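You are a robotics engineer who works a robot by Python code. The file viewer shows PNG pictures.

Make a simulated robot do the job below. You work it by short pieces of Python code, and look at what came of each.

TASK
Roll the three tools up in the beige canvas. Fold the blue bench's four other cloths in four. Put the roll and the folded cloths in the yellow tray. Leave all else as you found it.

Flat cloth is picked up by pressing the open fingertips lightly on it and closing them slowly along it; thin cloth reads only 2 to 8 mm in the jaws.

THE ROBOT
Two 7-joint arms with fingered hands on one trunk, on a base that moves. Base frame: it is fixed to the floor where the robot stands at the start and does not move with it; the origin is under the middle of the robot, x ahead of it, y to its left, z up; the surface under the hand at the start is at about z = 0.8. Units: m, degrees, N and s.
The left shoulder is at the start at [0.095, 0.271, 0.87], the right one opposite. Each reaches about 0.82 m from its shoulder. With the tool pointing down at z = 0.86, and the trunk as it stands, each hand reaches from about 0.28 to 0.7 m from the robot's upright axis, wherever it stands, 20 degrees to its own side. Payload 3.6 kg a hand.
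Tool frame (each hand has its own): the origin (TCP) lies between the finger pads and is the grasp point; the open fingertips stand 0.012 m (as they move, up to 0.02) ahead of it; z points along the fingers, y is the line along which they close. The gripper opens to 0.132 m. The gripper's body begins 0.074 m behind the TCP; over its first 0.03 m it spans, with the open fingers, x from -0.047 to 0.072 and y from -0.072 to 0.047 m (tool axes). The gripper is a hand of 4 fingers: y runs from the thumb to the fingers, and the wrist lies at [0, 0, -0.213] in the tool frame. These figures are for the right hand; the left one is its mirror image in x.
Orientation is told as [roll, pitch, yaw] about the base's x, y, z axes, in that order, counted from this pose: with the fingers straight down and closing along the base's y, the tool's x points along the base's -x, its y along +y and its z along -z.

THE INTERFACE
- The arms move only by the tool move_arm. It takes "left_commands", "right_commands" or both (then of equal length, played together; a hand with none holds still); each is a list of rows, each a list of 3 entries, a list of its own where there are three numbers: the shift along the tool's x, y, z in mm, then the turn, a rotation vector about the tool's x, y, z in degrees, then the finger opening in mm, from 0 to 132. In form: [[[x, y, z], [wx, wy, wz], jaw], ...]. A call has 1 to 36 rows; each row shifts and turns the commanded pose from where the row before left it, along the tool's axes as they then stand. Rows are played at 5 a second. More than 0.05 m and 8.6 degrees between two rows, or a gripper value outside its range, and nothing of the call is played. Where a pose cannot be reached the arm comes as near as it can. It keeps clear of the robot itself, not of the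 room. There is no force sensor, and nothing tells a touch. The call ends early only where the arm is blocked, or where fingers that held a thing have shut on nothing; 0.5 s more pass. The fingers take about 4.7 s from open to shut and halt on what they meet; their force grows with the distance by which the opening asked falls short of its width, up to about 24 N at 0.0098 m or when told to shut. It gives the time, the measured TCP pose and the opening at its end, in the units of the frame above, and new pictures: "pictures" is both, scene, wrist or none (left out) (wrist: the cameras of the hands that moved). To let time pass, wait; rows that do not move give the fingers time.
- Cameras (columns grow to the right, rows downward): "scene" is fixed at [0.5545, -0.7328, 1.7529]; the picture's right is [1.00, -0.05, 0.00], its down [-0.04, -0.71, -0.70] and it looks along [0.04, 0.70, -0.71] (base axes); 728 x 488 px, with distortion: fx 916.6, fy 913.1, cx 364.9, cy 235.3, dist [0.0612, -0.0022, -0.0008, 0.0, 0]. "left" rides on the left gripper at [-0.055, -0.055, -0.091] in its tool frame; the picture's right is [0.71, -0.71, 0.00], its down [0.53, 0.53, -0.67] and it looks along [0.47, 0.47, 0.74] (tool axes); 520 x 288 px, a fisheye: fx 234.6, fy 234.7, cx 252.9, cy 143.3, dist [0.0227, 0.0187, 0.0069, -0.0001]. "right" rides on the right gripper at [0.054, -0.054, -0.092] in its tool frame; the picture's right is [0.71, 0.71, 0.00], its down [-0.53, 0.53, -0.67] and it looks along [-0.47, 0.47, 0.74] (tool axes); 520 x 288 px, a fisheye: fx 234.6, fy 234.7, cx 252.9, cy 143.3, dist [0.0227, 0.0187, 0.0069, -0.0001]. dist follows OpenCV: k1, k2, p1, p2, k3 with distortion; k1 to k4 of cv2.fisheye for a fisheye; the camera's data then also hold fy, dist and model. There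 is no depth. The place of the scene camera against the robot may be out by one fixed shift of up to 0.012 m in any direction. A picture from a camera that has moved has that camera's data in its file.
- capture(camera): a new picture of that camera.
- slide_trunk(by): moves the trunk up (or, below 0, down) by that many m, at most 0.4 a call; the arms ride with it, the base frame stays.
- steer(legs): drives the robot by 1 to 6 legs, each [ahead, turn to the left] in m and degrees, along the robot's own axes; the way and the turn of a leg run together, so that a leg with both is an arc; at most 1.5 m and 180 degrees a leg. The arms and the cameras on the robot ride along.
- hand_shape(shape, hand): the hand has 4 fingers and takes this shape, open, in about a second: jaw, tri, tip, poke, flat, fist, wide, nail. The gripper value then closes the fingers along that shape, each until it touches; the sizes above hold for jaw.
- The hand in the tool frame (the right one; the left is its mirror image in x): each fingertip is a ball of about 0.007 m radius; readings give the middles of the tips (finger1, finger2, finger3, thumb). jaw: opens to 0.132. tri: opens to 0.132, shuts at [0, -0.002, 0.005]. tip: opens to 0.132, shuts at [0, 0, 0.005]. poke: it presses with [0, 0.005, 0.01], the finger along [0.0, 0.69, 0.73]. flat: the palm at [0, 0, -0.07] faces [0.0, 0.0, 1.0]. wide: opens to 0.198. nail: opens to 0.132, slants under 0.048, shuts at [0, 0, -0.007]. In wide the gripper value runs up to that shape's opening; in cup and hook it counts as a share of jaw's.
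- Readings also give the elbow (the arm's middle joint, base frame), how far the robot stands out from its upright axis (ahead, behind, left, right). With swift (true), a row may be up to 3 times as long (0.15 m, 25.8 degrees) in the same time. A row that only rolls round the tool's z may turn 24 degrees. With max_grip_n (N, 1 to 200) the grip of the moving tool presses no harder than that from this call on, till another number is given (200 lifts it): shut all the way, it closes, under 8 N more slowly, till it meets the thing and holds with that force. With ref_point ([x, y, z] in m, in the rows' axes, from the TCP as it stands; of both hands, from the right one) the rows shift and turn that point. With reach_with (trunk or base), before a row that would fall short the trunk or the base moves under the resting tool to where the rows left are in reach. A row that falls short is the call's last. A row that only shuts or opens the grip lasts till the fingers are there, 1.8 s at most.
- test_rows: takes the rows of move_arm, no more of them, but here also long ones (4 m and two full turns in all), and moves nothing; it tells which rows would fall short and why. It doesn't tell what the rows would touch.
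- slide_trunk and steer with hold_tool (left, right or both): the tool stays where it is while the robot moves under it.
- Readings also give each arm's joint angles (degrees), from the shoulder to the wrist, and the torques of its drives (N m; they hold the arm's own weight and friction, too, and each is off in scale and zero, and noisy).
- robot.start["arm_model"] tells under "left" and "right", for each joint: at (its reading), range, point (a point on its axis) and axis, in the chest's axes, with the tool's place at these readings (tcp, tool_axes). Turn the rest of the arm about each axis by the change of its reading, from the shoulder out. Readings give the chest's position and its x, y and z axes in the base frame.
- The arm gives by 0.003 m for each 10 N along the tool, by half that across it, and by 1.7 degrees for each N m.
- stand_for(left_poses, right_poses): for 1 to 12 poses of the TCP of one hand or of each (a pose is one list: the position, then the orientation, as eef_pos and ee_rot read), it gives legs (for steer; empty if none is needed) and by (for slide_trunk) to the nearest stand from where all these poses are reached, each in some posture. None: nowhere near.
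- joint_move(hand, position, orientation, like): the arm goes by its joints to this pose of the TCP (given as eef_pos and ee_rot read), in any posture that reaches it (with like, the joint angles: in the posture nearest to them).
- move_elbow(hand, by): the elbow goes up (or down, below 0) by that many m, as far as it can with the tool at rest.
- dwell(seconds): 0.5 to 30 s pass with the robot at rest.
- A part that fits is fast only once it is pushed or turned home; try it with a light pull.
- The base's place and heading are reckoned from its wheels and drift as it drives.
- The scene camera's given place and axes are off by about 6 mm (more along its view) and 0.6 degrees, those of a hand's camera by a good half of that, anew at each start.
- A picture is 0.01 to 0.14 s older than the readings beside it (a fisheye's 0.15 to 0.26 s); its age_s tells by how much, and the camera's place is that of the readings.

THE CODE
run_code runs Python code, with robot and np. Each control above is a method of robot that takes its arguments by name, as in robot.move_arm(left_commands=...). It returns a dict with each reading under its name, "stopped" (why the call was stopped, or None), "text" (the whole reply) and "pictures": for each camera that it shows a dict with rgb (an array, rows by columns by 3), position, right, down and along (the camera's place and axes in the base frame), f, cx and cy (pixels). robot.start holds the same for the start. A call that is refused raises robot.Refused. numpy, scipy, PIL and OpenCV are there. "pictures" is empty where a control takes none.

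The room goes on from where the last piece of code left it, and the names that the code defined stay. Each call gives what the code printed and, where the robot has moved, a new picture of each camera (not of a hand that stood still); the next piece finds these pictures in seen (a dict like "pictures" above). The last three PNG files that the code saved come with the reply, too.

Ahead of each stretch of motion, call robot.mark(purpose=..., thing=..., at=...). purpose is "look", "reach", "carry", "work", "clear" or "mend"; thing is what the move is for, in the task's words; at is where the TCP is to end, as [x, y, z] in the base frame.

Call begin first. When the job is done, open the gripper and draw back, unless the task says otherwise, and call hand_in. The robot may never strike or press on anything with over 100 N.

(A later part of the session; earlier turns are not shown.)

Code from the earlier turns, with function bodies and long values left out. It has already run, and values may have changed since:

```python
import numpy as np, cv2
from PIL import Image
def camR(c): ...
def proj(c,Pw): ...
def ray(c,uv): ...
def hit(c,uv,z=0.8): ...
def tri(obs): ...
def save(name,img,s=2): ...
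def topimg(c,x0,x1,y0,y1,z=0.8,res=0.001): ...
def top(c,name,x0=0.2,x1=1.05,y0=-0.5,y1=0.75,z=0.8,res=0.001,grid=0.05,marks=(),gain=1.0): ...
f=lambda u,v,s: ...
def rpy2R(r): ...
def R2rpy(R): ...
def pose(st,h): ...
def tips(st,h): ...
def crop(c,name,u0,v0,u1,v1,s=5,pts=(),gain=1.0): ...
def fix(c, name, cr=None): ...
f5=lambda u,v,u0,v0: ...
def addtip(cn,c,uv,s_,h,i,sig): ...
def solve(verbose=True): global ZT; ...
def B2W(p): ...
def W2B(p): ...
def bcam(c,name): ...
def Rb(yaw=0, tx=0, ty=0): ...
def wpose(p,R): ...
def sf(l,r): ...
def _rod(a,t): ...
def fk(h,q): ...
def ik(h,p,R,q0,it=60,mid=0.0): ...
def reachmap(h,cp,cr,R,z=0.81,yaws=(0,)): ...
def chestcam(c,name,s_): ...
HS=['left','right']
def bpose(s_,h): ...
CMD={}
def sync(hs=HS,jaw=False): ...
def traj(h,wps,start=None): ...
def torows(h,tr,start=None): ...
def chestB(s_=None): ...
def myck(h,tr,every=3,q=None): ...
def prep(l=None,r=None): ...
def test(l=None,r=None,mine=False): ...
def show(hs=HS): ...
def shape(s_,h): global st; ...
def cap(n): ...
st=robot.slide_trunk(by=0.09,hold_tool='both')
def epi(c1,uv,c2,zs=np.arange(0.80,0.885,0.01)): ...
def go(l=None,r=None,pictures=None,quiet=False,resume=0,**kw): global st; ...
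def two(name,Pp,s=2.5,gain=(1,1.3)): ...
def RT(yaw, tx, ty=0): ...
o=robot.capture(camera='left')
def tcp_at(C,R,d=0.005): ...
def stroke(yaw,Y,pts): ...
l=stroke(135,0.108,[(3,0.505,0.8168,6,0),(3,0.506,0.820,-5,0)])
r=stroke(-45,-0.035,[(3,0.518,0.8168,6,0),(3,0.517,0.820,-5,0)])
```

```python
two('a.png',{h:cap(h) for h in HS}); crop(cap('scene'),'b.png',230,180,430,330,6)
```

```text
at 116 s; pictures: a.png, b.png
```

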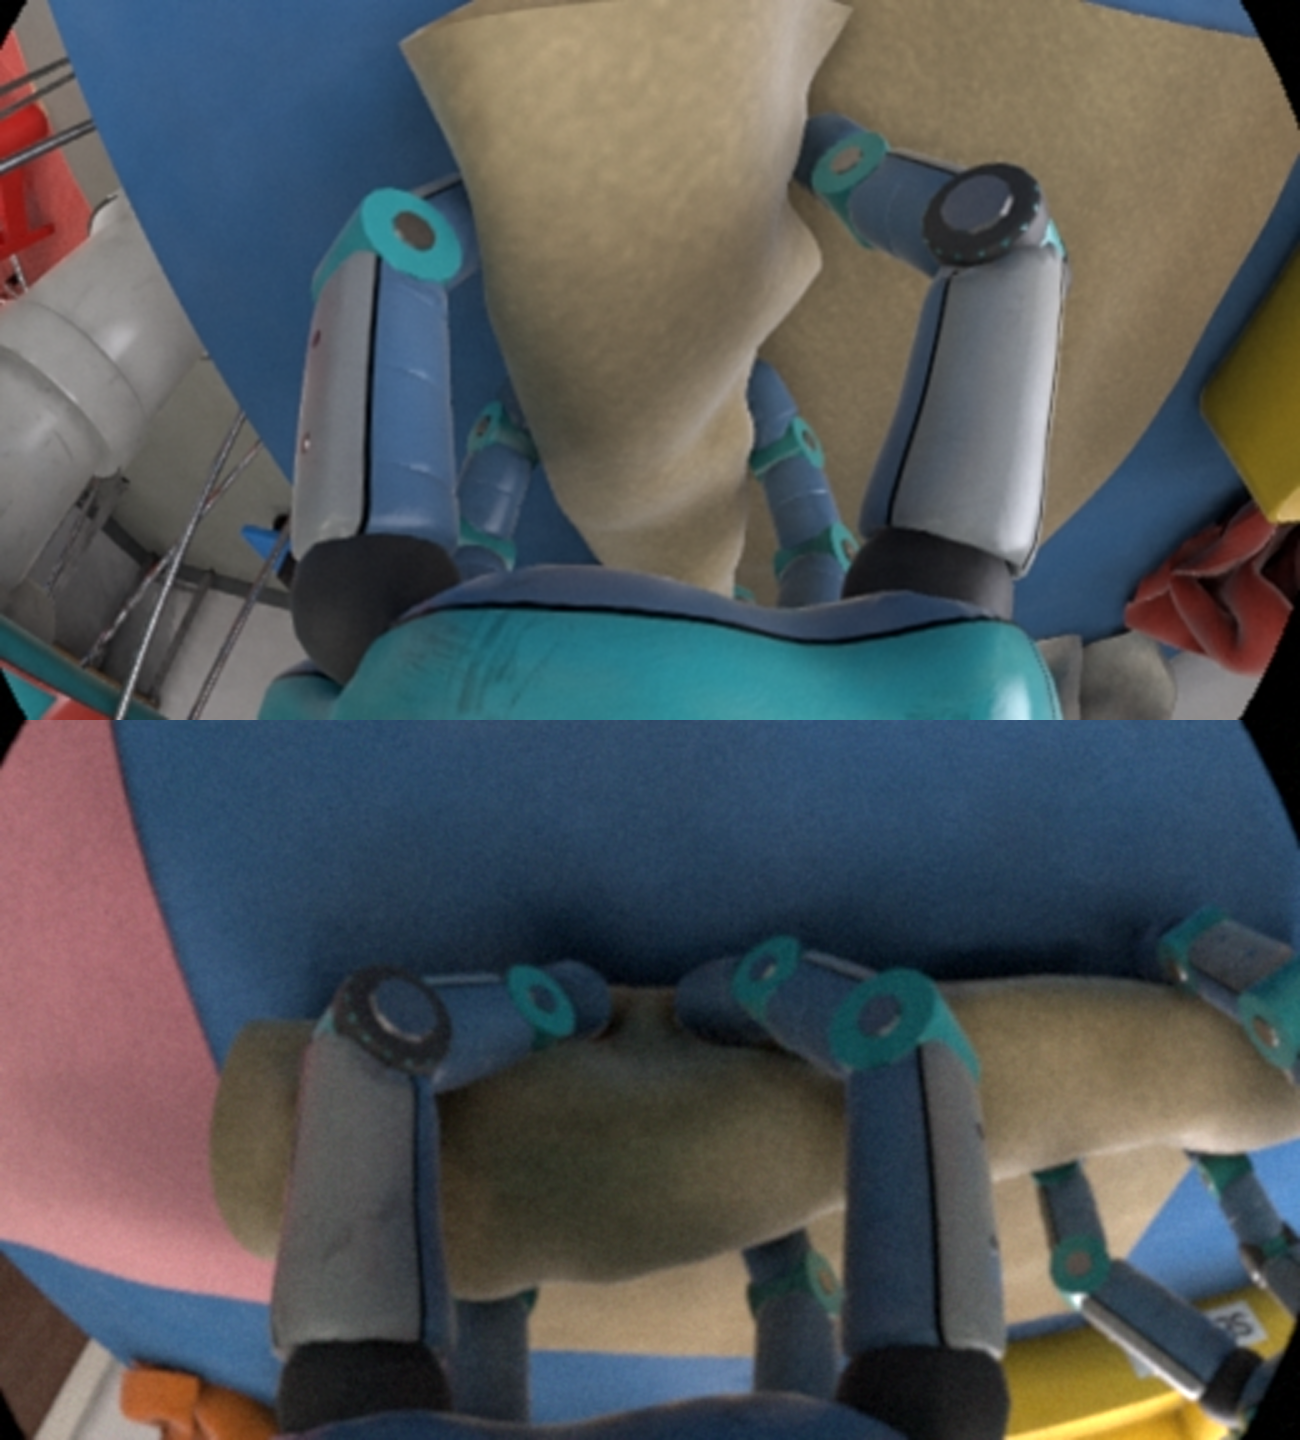

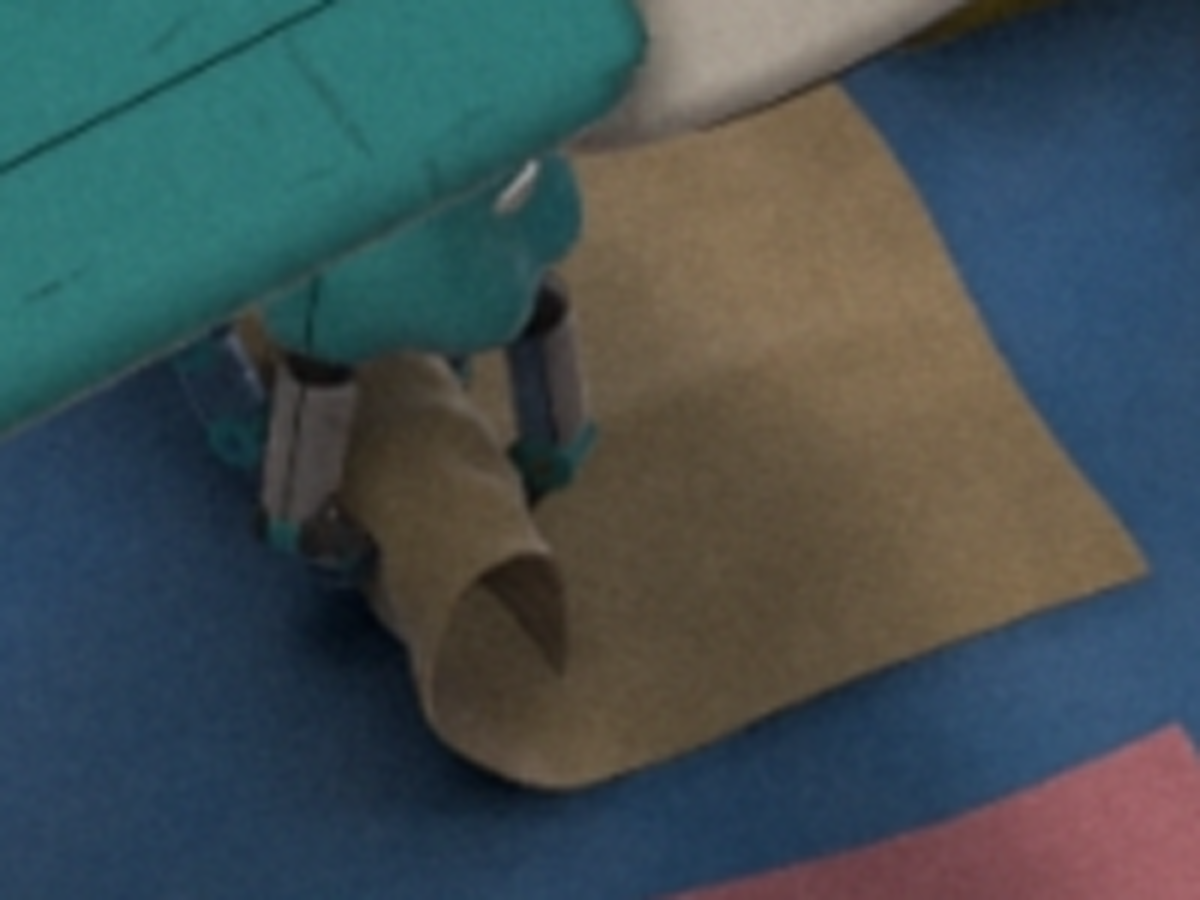

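```python
robot.mark(purpose='work',thing='the tools in the beige canvas',at=list(B2W((0.50,-0.035,0.833))))
l=stroke(135,0.108,[(4,0.506,0.831,-24,0),(4,0.505,0.838,-45,0),(4,0.504,0.840,-62,0)])
r=stroke(-45,-0.035,[(4,0.511,0.826,-24,0),(4,0.504,0.830,-45,0),(4,0.499,0.831,-62,0)])
test(l,r)
go(l,r,resume=1)
print(st['left_fingertips'],st['right_fingertips'])
two('a.png',{h:cap(h) for h in HS}); crop(cap('scene'),'b.png',200,140,430,330,6)
```

```text
left rows 12 max step 3.1 mm 5.3 deg
right rows 12 max step 2.1 mm 5.3 deg
every row is in reach
left fingertips at the last pose, as now bent (base frame): [[0.412, 0.302, 0.855], [0.426, 0.265, 0.858], [0.448, 0.269, 0.816], [0.429, 0.324, 0.811]]
right fingertips at the last pose, as now bent (base frame): [[0.468, 0.164, 0.842], [0.478, 0.169, 0.819], [0.487, 0.148, 0.823], [0.477, 0.14, 0.842]]
t 118.7
left p [0.5069 0.1068 0.8427] err mm [-1.5 -1.2  0.4] deg [-0.5 -0.1 -1.2] w 0.0574 jaw q [ 76.  20. -89.  52. -48. 112.  90.] tau [16.82, 4.15, 3.91, -2.67, 0.16, -0.02, 0.44]
right p [ 0.5047 -0.0361  0.8323] err mm [ 1.3 -1.1 -1. ] deg [-0.   0.5 -0.5] w 0.0176 jaw q [  80.    0.  -99.   27.  143. -114.   -3.] tau [15.53, 1.97, 3.05, 0.65, 0.59, -1.21, -0.28]
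[[-0.0215, 0.0004, 0.0064], [0.0002, 0.0322, 0.0051], [0.0334, -0.0004, 0.0063], [-0.0003, -0.043, 0.0051]] [[0.0091, 0.0, -0.0001], [-0.0004, 0.0097, 0.0024], [-0.0045, 0.0004, 0.0021], [0.0006, -0.0105, 0.0028]]
at 119 s; pictures: scene, right, left, a.png, b.png
```

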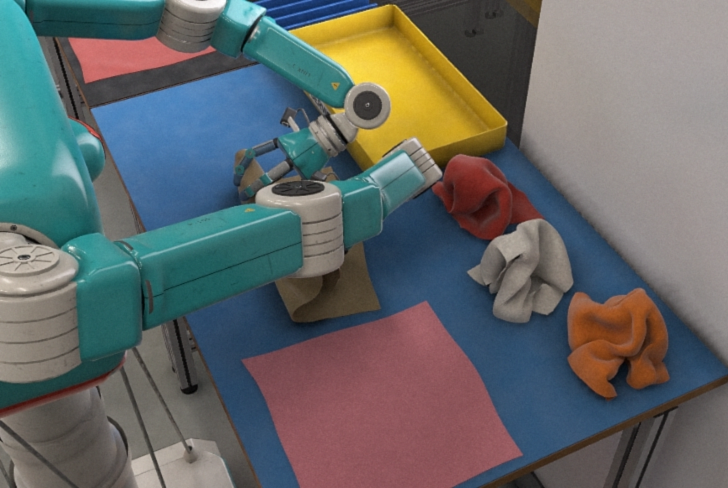

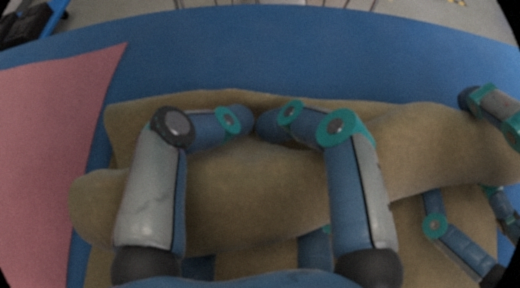

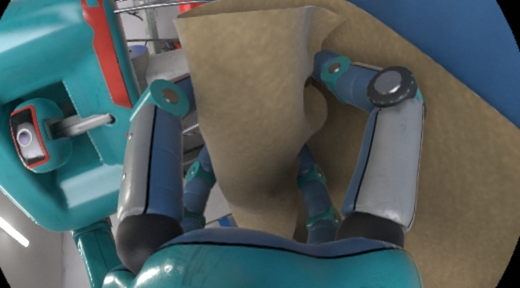

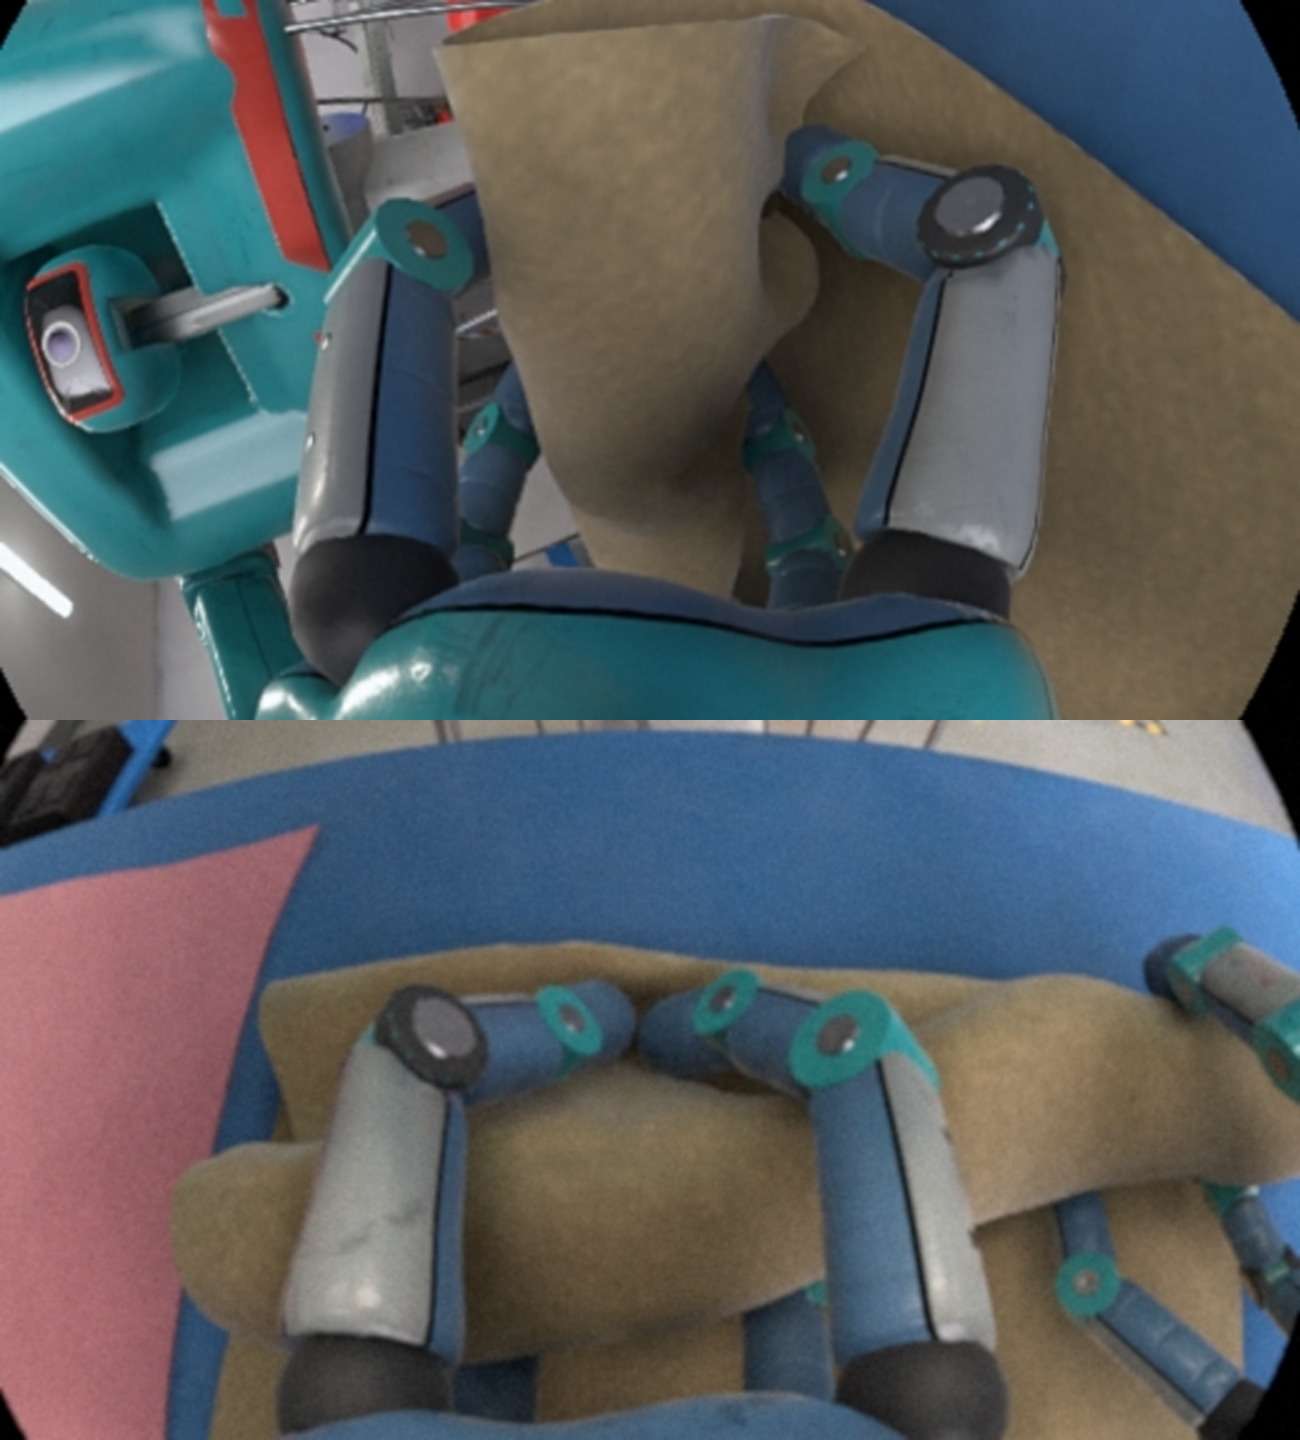

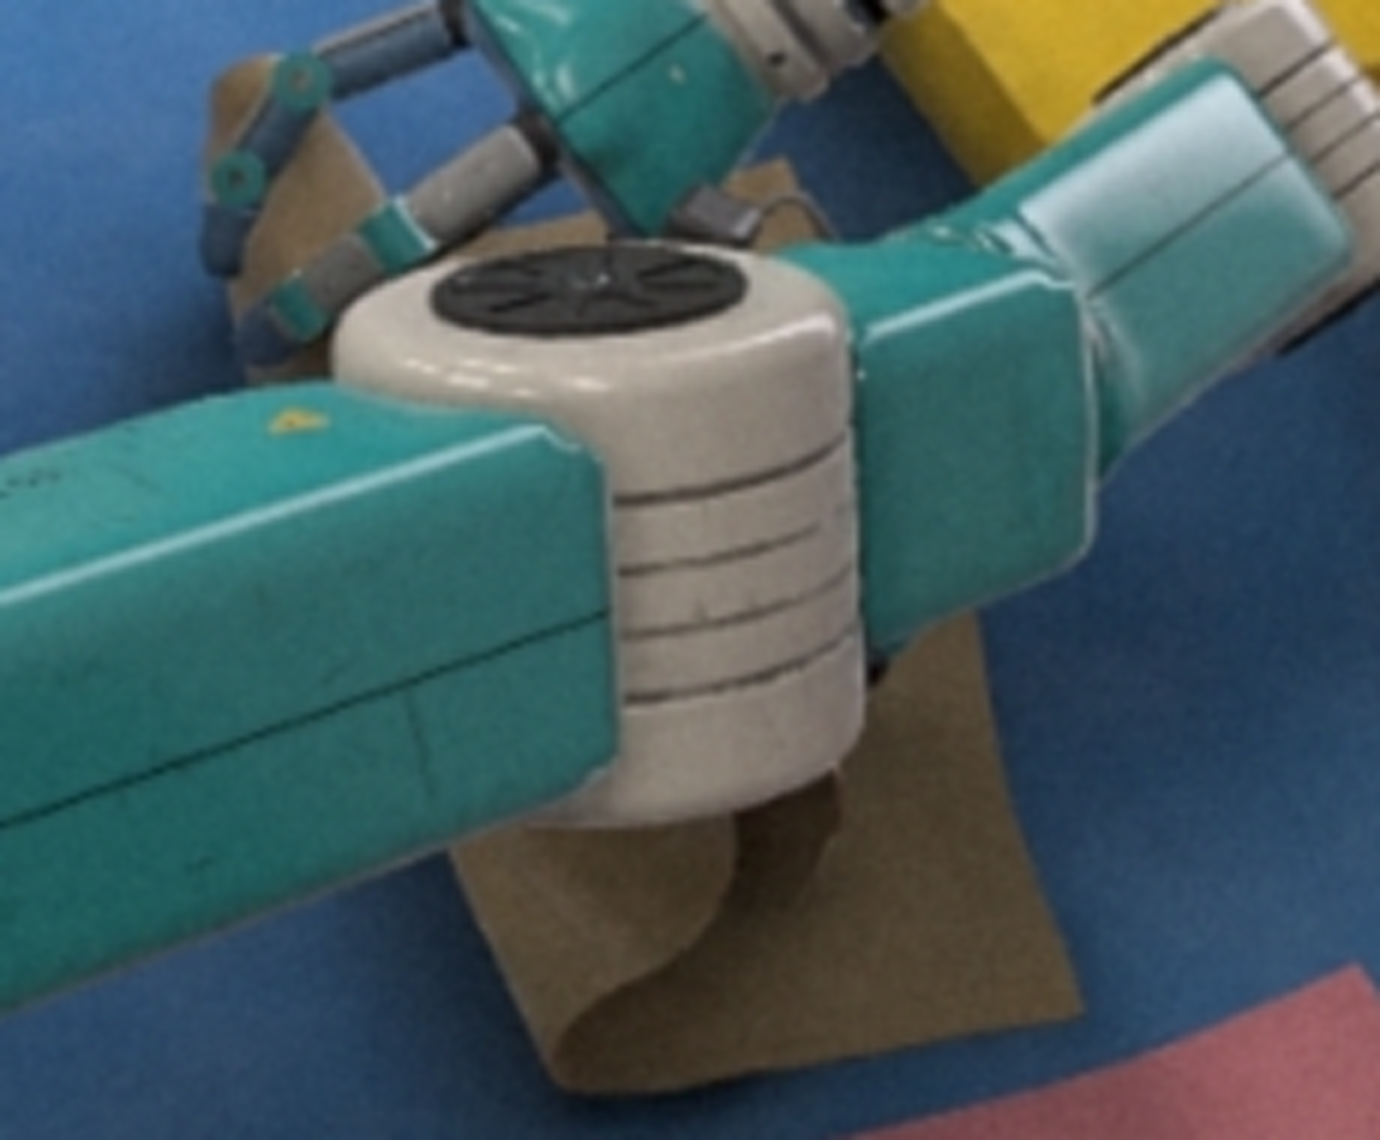

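```python
def fromfar(n,Xf,zf,tx,j):
    a=(0.007+j/2000)*0.707; t=np.radians(tx)
    return (n,Xf-a*np.cos(t),zf-a*np.sin(t),tx,j)
CMD['left'][2]=56; CMD['right'][2]=16
robot.mark(purpose='clear',thing='the tools in the beige canvas',at=list(B2W((0.53,-0.035,0.87))))
l=stroke(135,0.108,[fromfar(6,0.515,0.812,-60,72),fromfar(5,0.530,0.812,-52,90),fromfar(4,0.556,0.813,-38,104),(4,0.525,0.866,-22,104)])
r=stroke(-45,-0.035,[fromfar(6,0.503,0.8125,-60,48),fromfar(5,0.525,0.8115,-52,76),fromfar(4,0.558,0.812,-38,98),(4,0.530,0.866,-22,104)])
test(l,r)
go(l,r,resume=3)
two('a.png',{h:cap(h) for h in HS}); crop(cap('scene'),'b.png',200,140,430,330,6)
```

```text
left rows 19 max step 9.5 mm 4.4 deg
right rows 19 max step 10.1 mm 4.4 deg
every row is in reach
left fingertips at the last pose, as now bent (base frame): [[0.427, 0.305, 0.87], [0.435, 0.267, 0.873], [0.476, 0.282, 0.856], [0.461, 0.335, 0.854]]
right fingertips at the last pose, as now bent (base frame): [[0.499, 0.17, 0.871], [0.509, 0.174, 0.865], [0.511, 0.164, 0.867], [0.502, 0.156, 0.869]]
t 122.9
left p [0.5271 0.1071 0.8706] err mm [ 0.2 -0.9 -0. ] deg [-0.3 -0.2 -0.2] w 0.1047 jaw q [ 89.  40. -91.  95. -66.  79. 111.] tau [14.71, 3.11, 5.6, -1.43, 0.22, 0.21, 0.03]
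right p [ 0.532  -0.0355  0.8694] err mm [ 0.1 -0.5 -1.2] deg [0.3 0.1 0.1] w 0.1049 jaw q [ 100.   24. -103.   82.  128.  -71.   18.] tau [15.31, 5.27, 5.1, -0.78, 0.26, -0.24, -0.15]
at 123 s; pictures: scene, right, left, a.png, b.png
```

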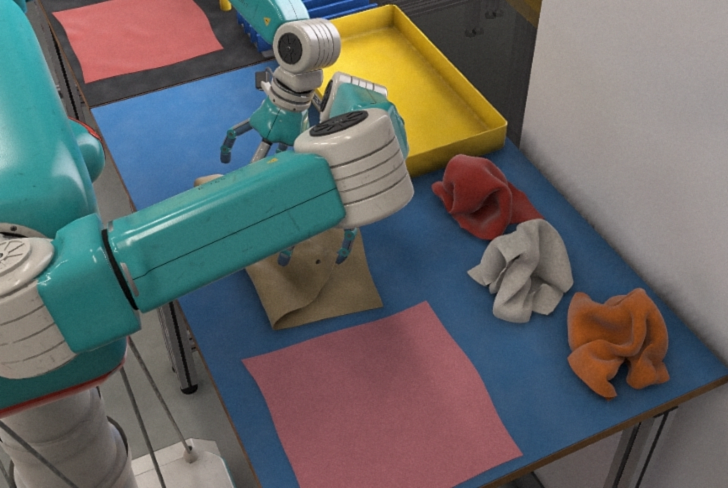

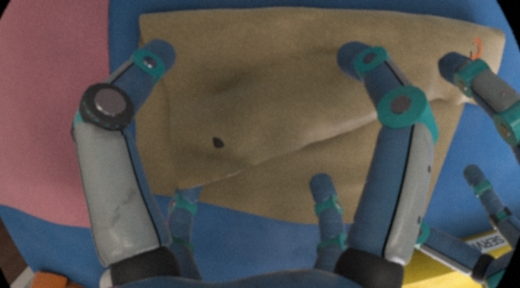

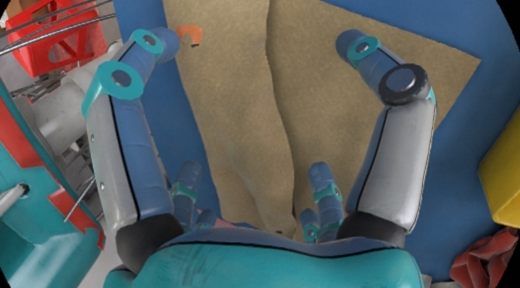

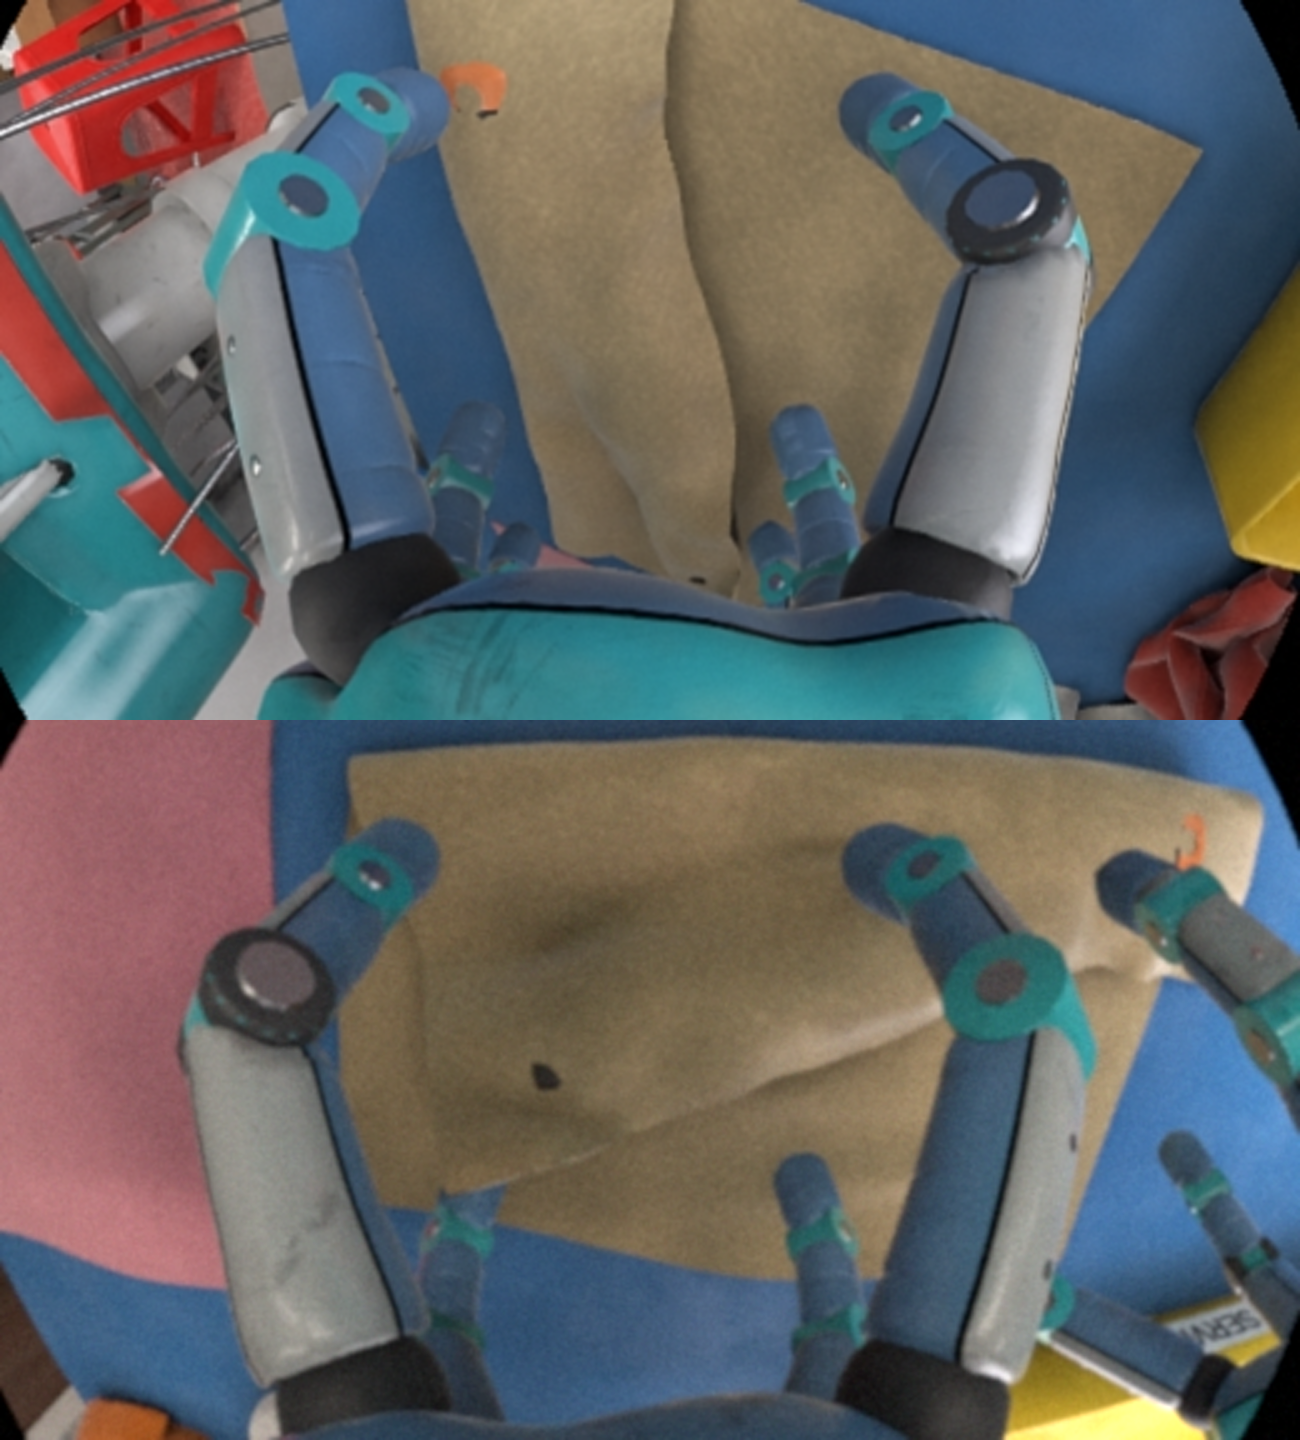

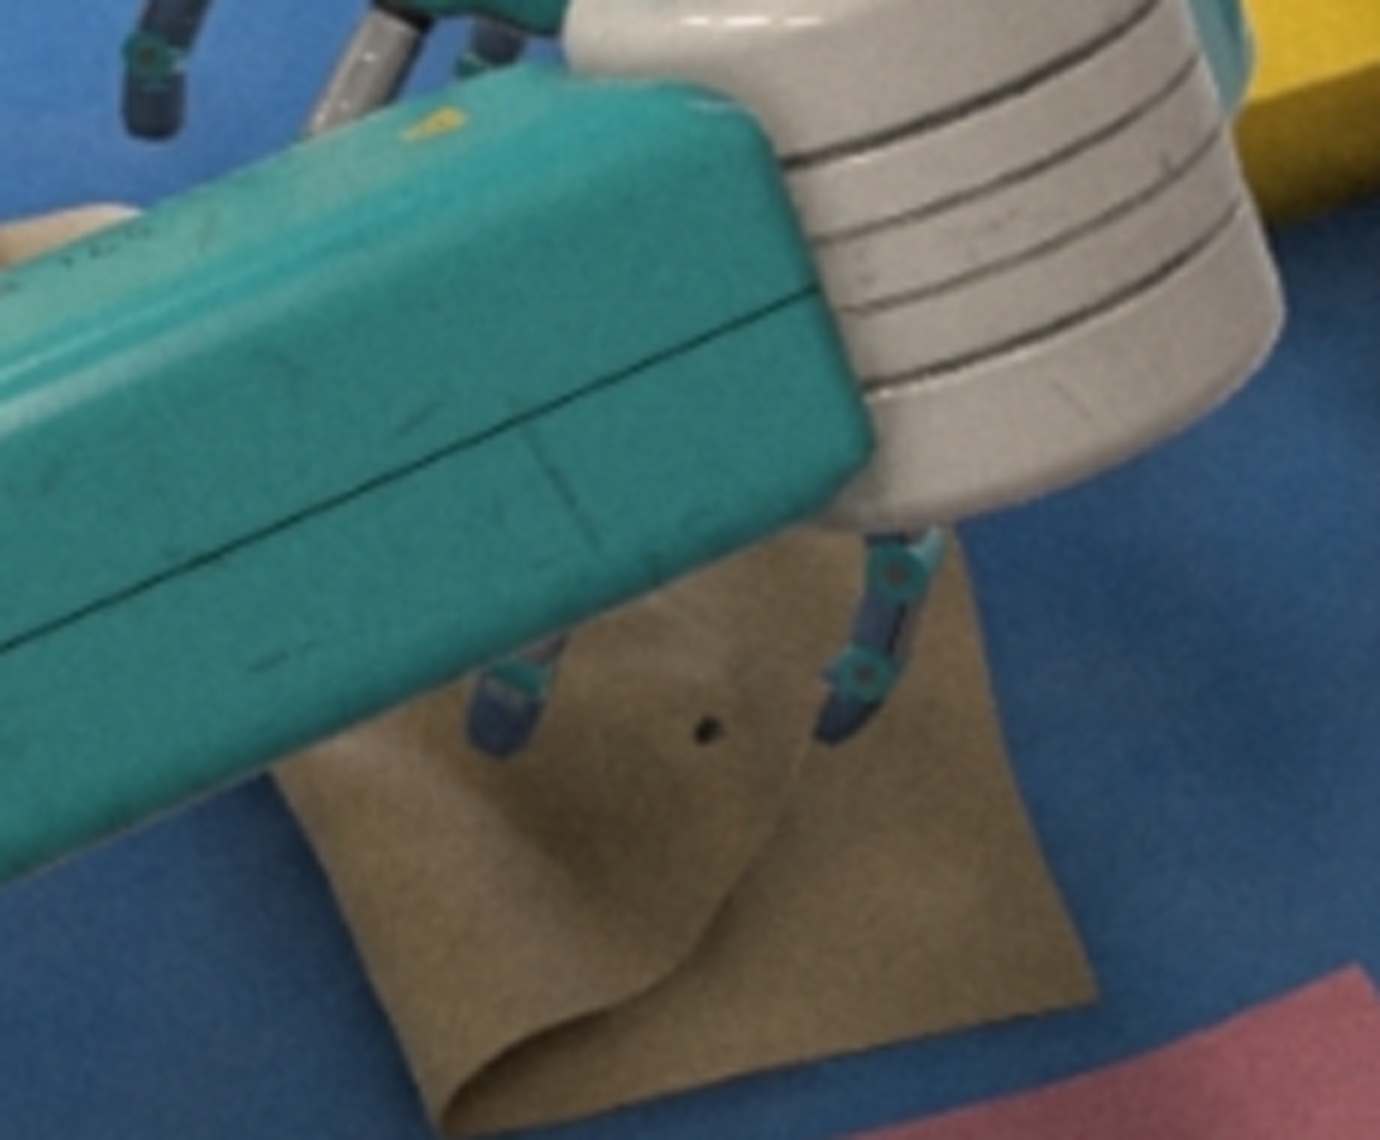

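```python
cs,cl,cr_=cap('scene'),cap('left'),cap('right')
a=top(cr_,None,0.40,0.68,-0.17,0.22,z=0.806,res=0.0006,grid=0.02,gain=1.3)
b=top(cl,None,0.40,0.68,-0.17,0.22,z=0.806,res=0.0006,grid=0.02,gain=1.1)
c=top(cs,None,0.40,0.68,-0.17,0.22,z=0.806,res=0.0006,grid=0.02,gain=1.3)
Image.fromarray(np.hstack([a,b,c])).save('t.png')
print('nut driver butt',tri([(cs,(200+707/6,140+731/6)),(cr_,f(545,1076-720,2.5))]))
print('screwdriver butt',tri([(cl,f(480,80,2.5)),(cr_,f(1192,835-720,2.5))]))
```

```text
nut driver butt (array([ 0.5461, -0.0603,  0.8326]), [0.0014054165998220241, 0.0014069711977289926])
screwdriver butt (array([0.466 , 0.1414, 0.8323]), [0.0015987344445458674, 0.0015987508511065493])
at 123 s; pictures: t.png
```

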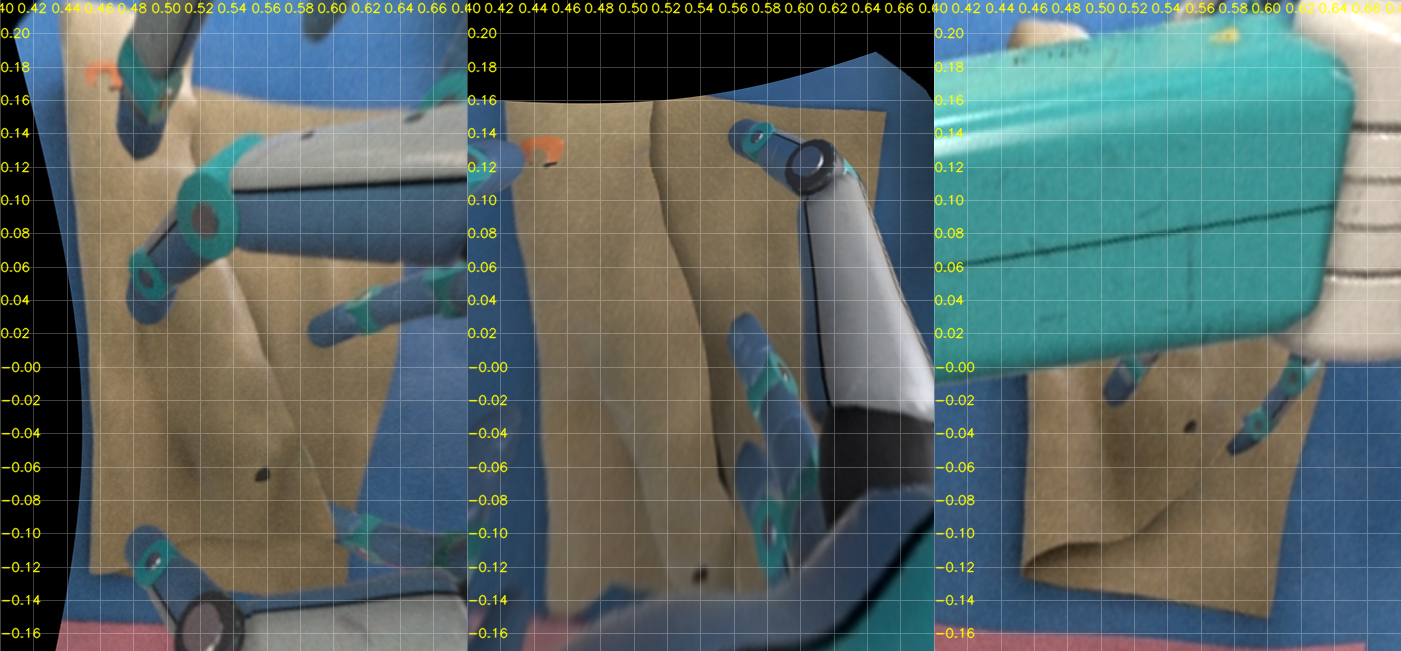

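```python
robot.mark(purpose='mend',thing='the nut driver in the beige canvas',at=list(B2W((0.515,-0.035,0.817))))
r=[(4,(0.556,-0.035,0.868),RT(-45,-26),86),(8,(0.590,-0.030,0.868),RT(-45,-32,6),42),(8,(0.588,-0.026,0.822),RT(-45,-35,8),0),(2,(0.582,-0.026,0.8165),None,0)]
l=[(12,(0.56,0.15,0.895),RT(150,-8),104)]
test(l,r)
go(l,r,resume=3)
r=[(10,(0.520,-0.033,0.8165),None,0)]
go(None,r,resume=2)
two('a.png',{h:cap(h) for h in HS}); crop(cap('scene'),'b.png',190,140,430,350,6)
```

```text
left rows 22 max step 6.2 mm 1.9 deg
right rows 22 max step 7.9 mm 1.1 deg
every row is in reach
left fingertips at the last pose, as now bent (base frame): [[0.405, 0.357, 0.897], [0.455, 0.29, 0.894], [0.521, 0.34, 0.882], [0.471, 0.407, 0.885]]
right fingertips at the last pose, as now bent (base frame): [[0.503, 0.219, 0.838], [0.566, 0.245, 0.791], [0.59, 0.166, 0.783], [0.527, 0.14, 0.829]]
t 127.7
left p [0.5605 0.1493 0.8946] err mm [ 0.5 -0.7 -0.4] deg [ 0.1  0.  -0.2] w 0.1047 jaw q [ 94.  49. -94. 104. -76.  74. 128.] tau [14.47, 3.47, 5.39, -1.49, 0.05, 0.08, 0.07]
right p [ 0.5842 -0.0276  0.8167] err mm [ 2.2 -1.6  0.2] deg [-0.1 -0.2 -0. ] w 0.0 jaw q [  87.   11. -100.   43.  135.  -87.   -3.] tau [14.68, 3.4, 2.8, 0.69, 0.27, -0.13, -0.05]
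t 130.1
right p [ 0.5219 -0.0334  0.8167] err mm [ 1.9 -0.4  0.2] deg [-0.1 -0.2 -0. ] w 0.0 jaw q [  88.   21. -101.   70.  134.  -74.    9.] tau [13.27, 2.52, 3.75, 0.98, 0.27, -0.46, -0.13]
at 130 s; pictures: scene, right, left, a.png, b.png
```

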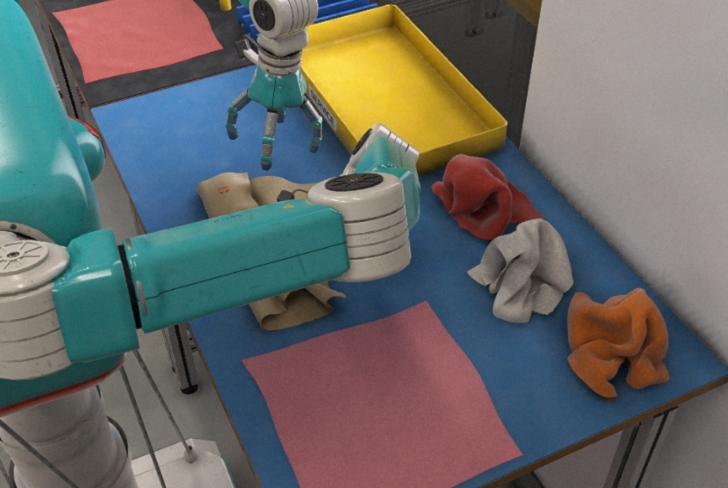

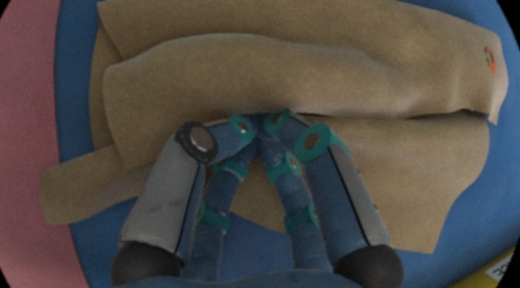

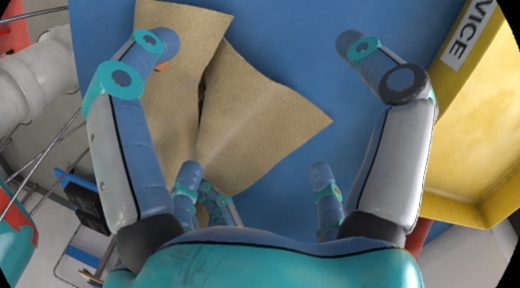

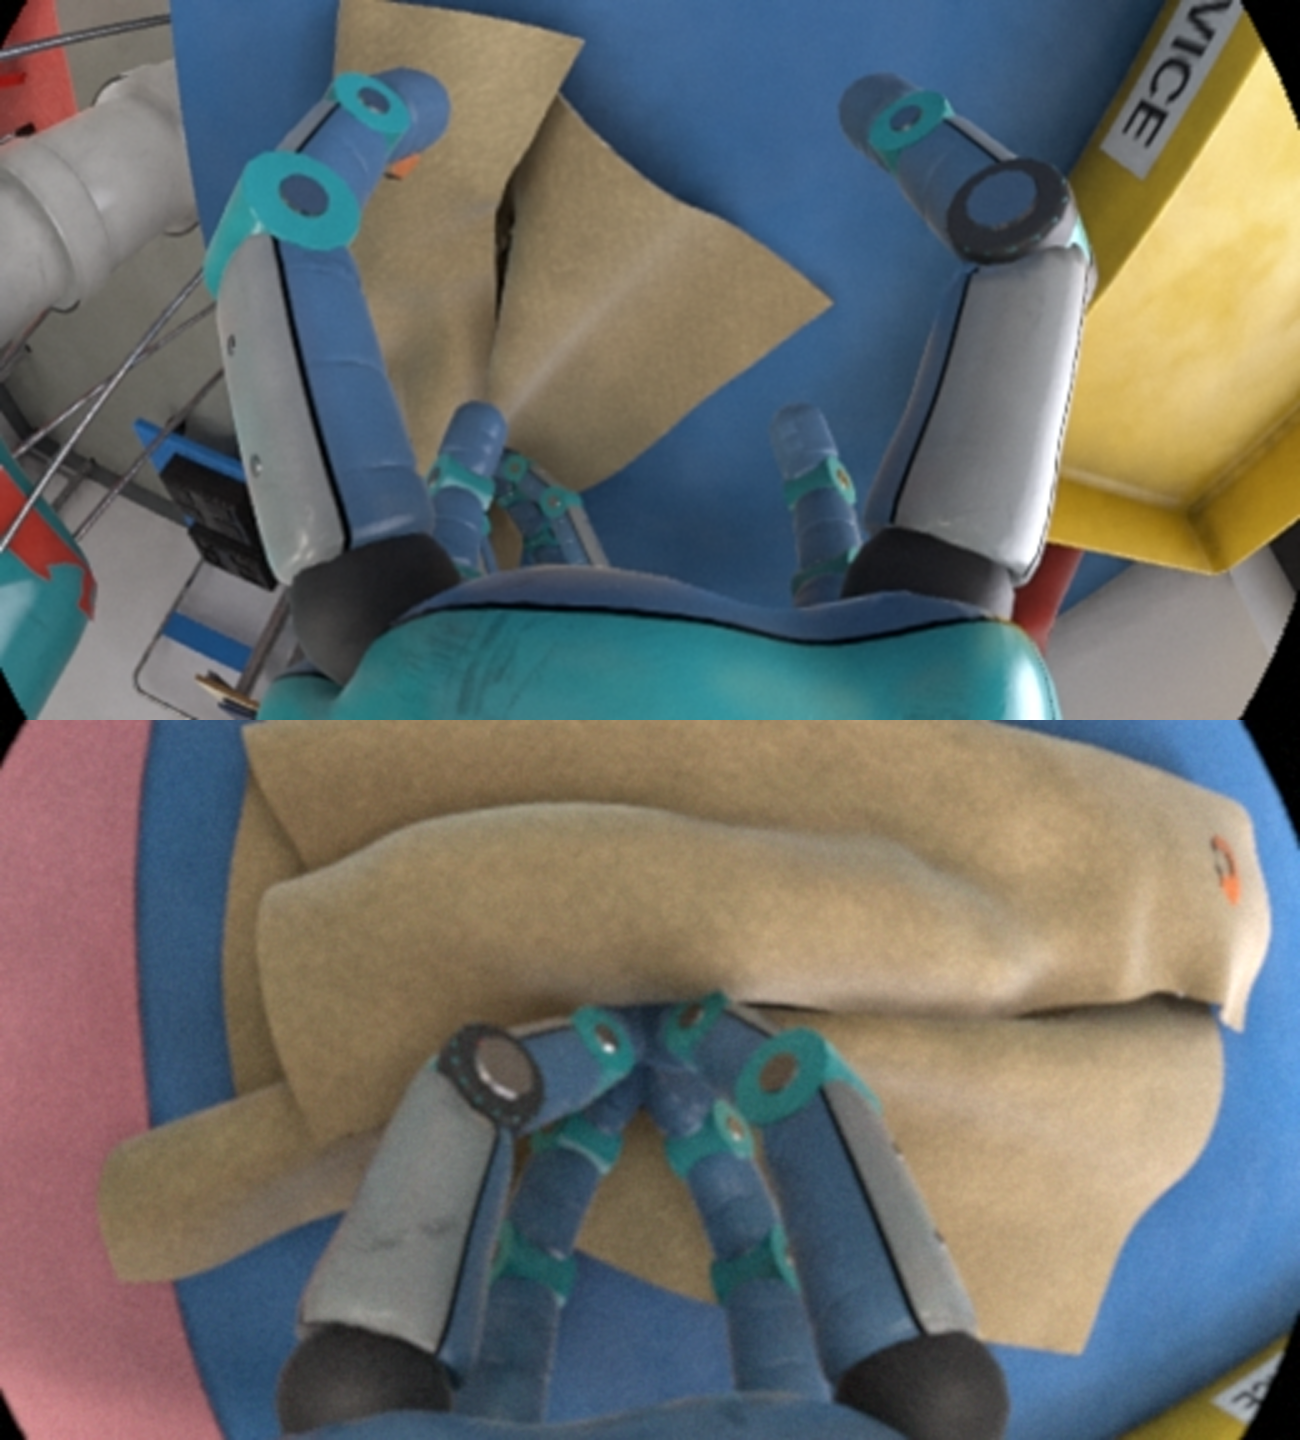

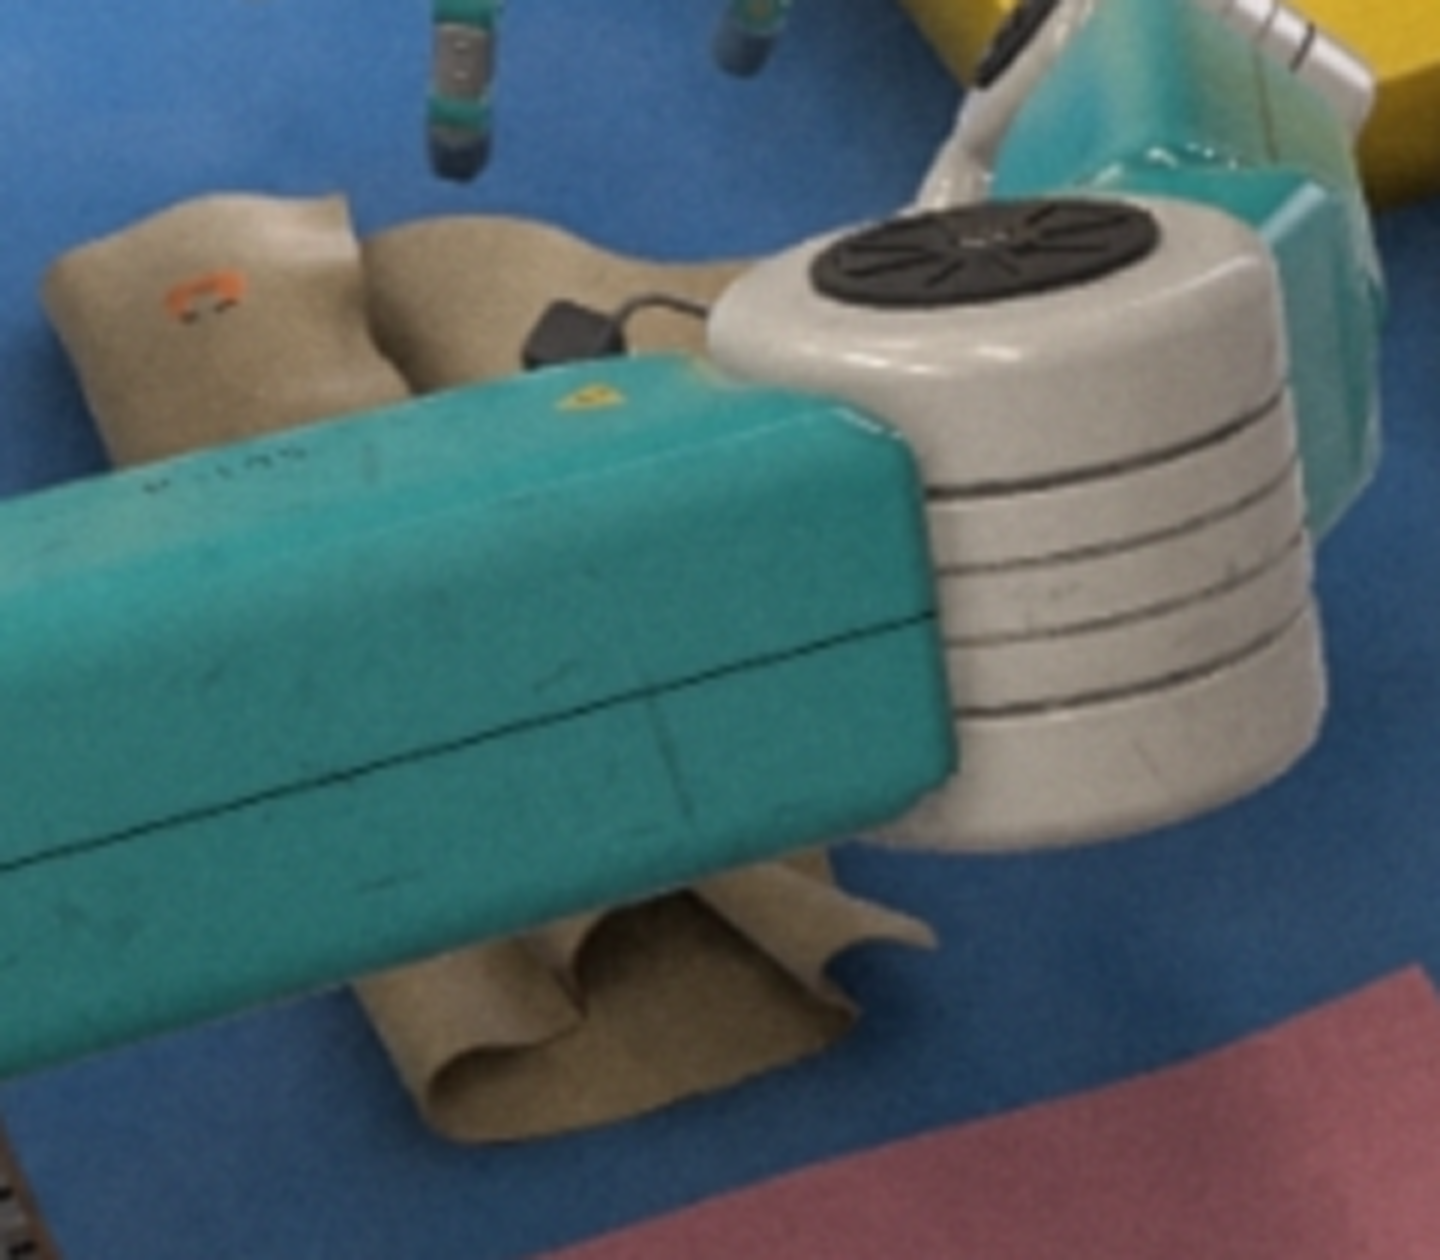

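```python
robot.mark(purpose='mend',thing='the beige canvas',at=list(B2W((0.60,-0.026,0.8165))))
r=[(8,(0.592,-0.026,0.8165),None,0),(5,(0.602,-0.03,0.865),RT(-45,-22,4),20),(5,(0.585,-0.05,0.925),RT(-45,-8),48)]
go(None,r,resume=2)
two('a.png',{h:cap(h) for h in HS}); crop(cap('scene'),'b.png',190,140,430,350,6)
```

```text
t 134.2
right p [ 0.5853 -0.0504  0.9239] err mm [ 0.3 -0.4 -1.1] deg [ 0.4  0.1 -0.2] w 0.0469 jaw q [ 109.   29. -104.   85.  122.  -68.   21.] tau [15.21, 5.06, 4.93, -1.53, 0.12, -0.13, -0.16]
at 134 s; pictures: scene, right, a.png, b.png
```

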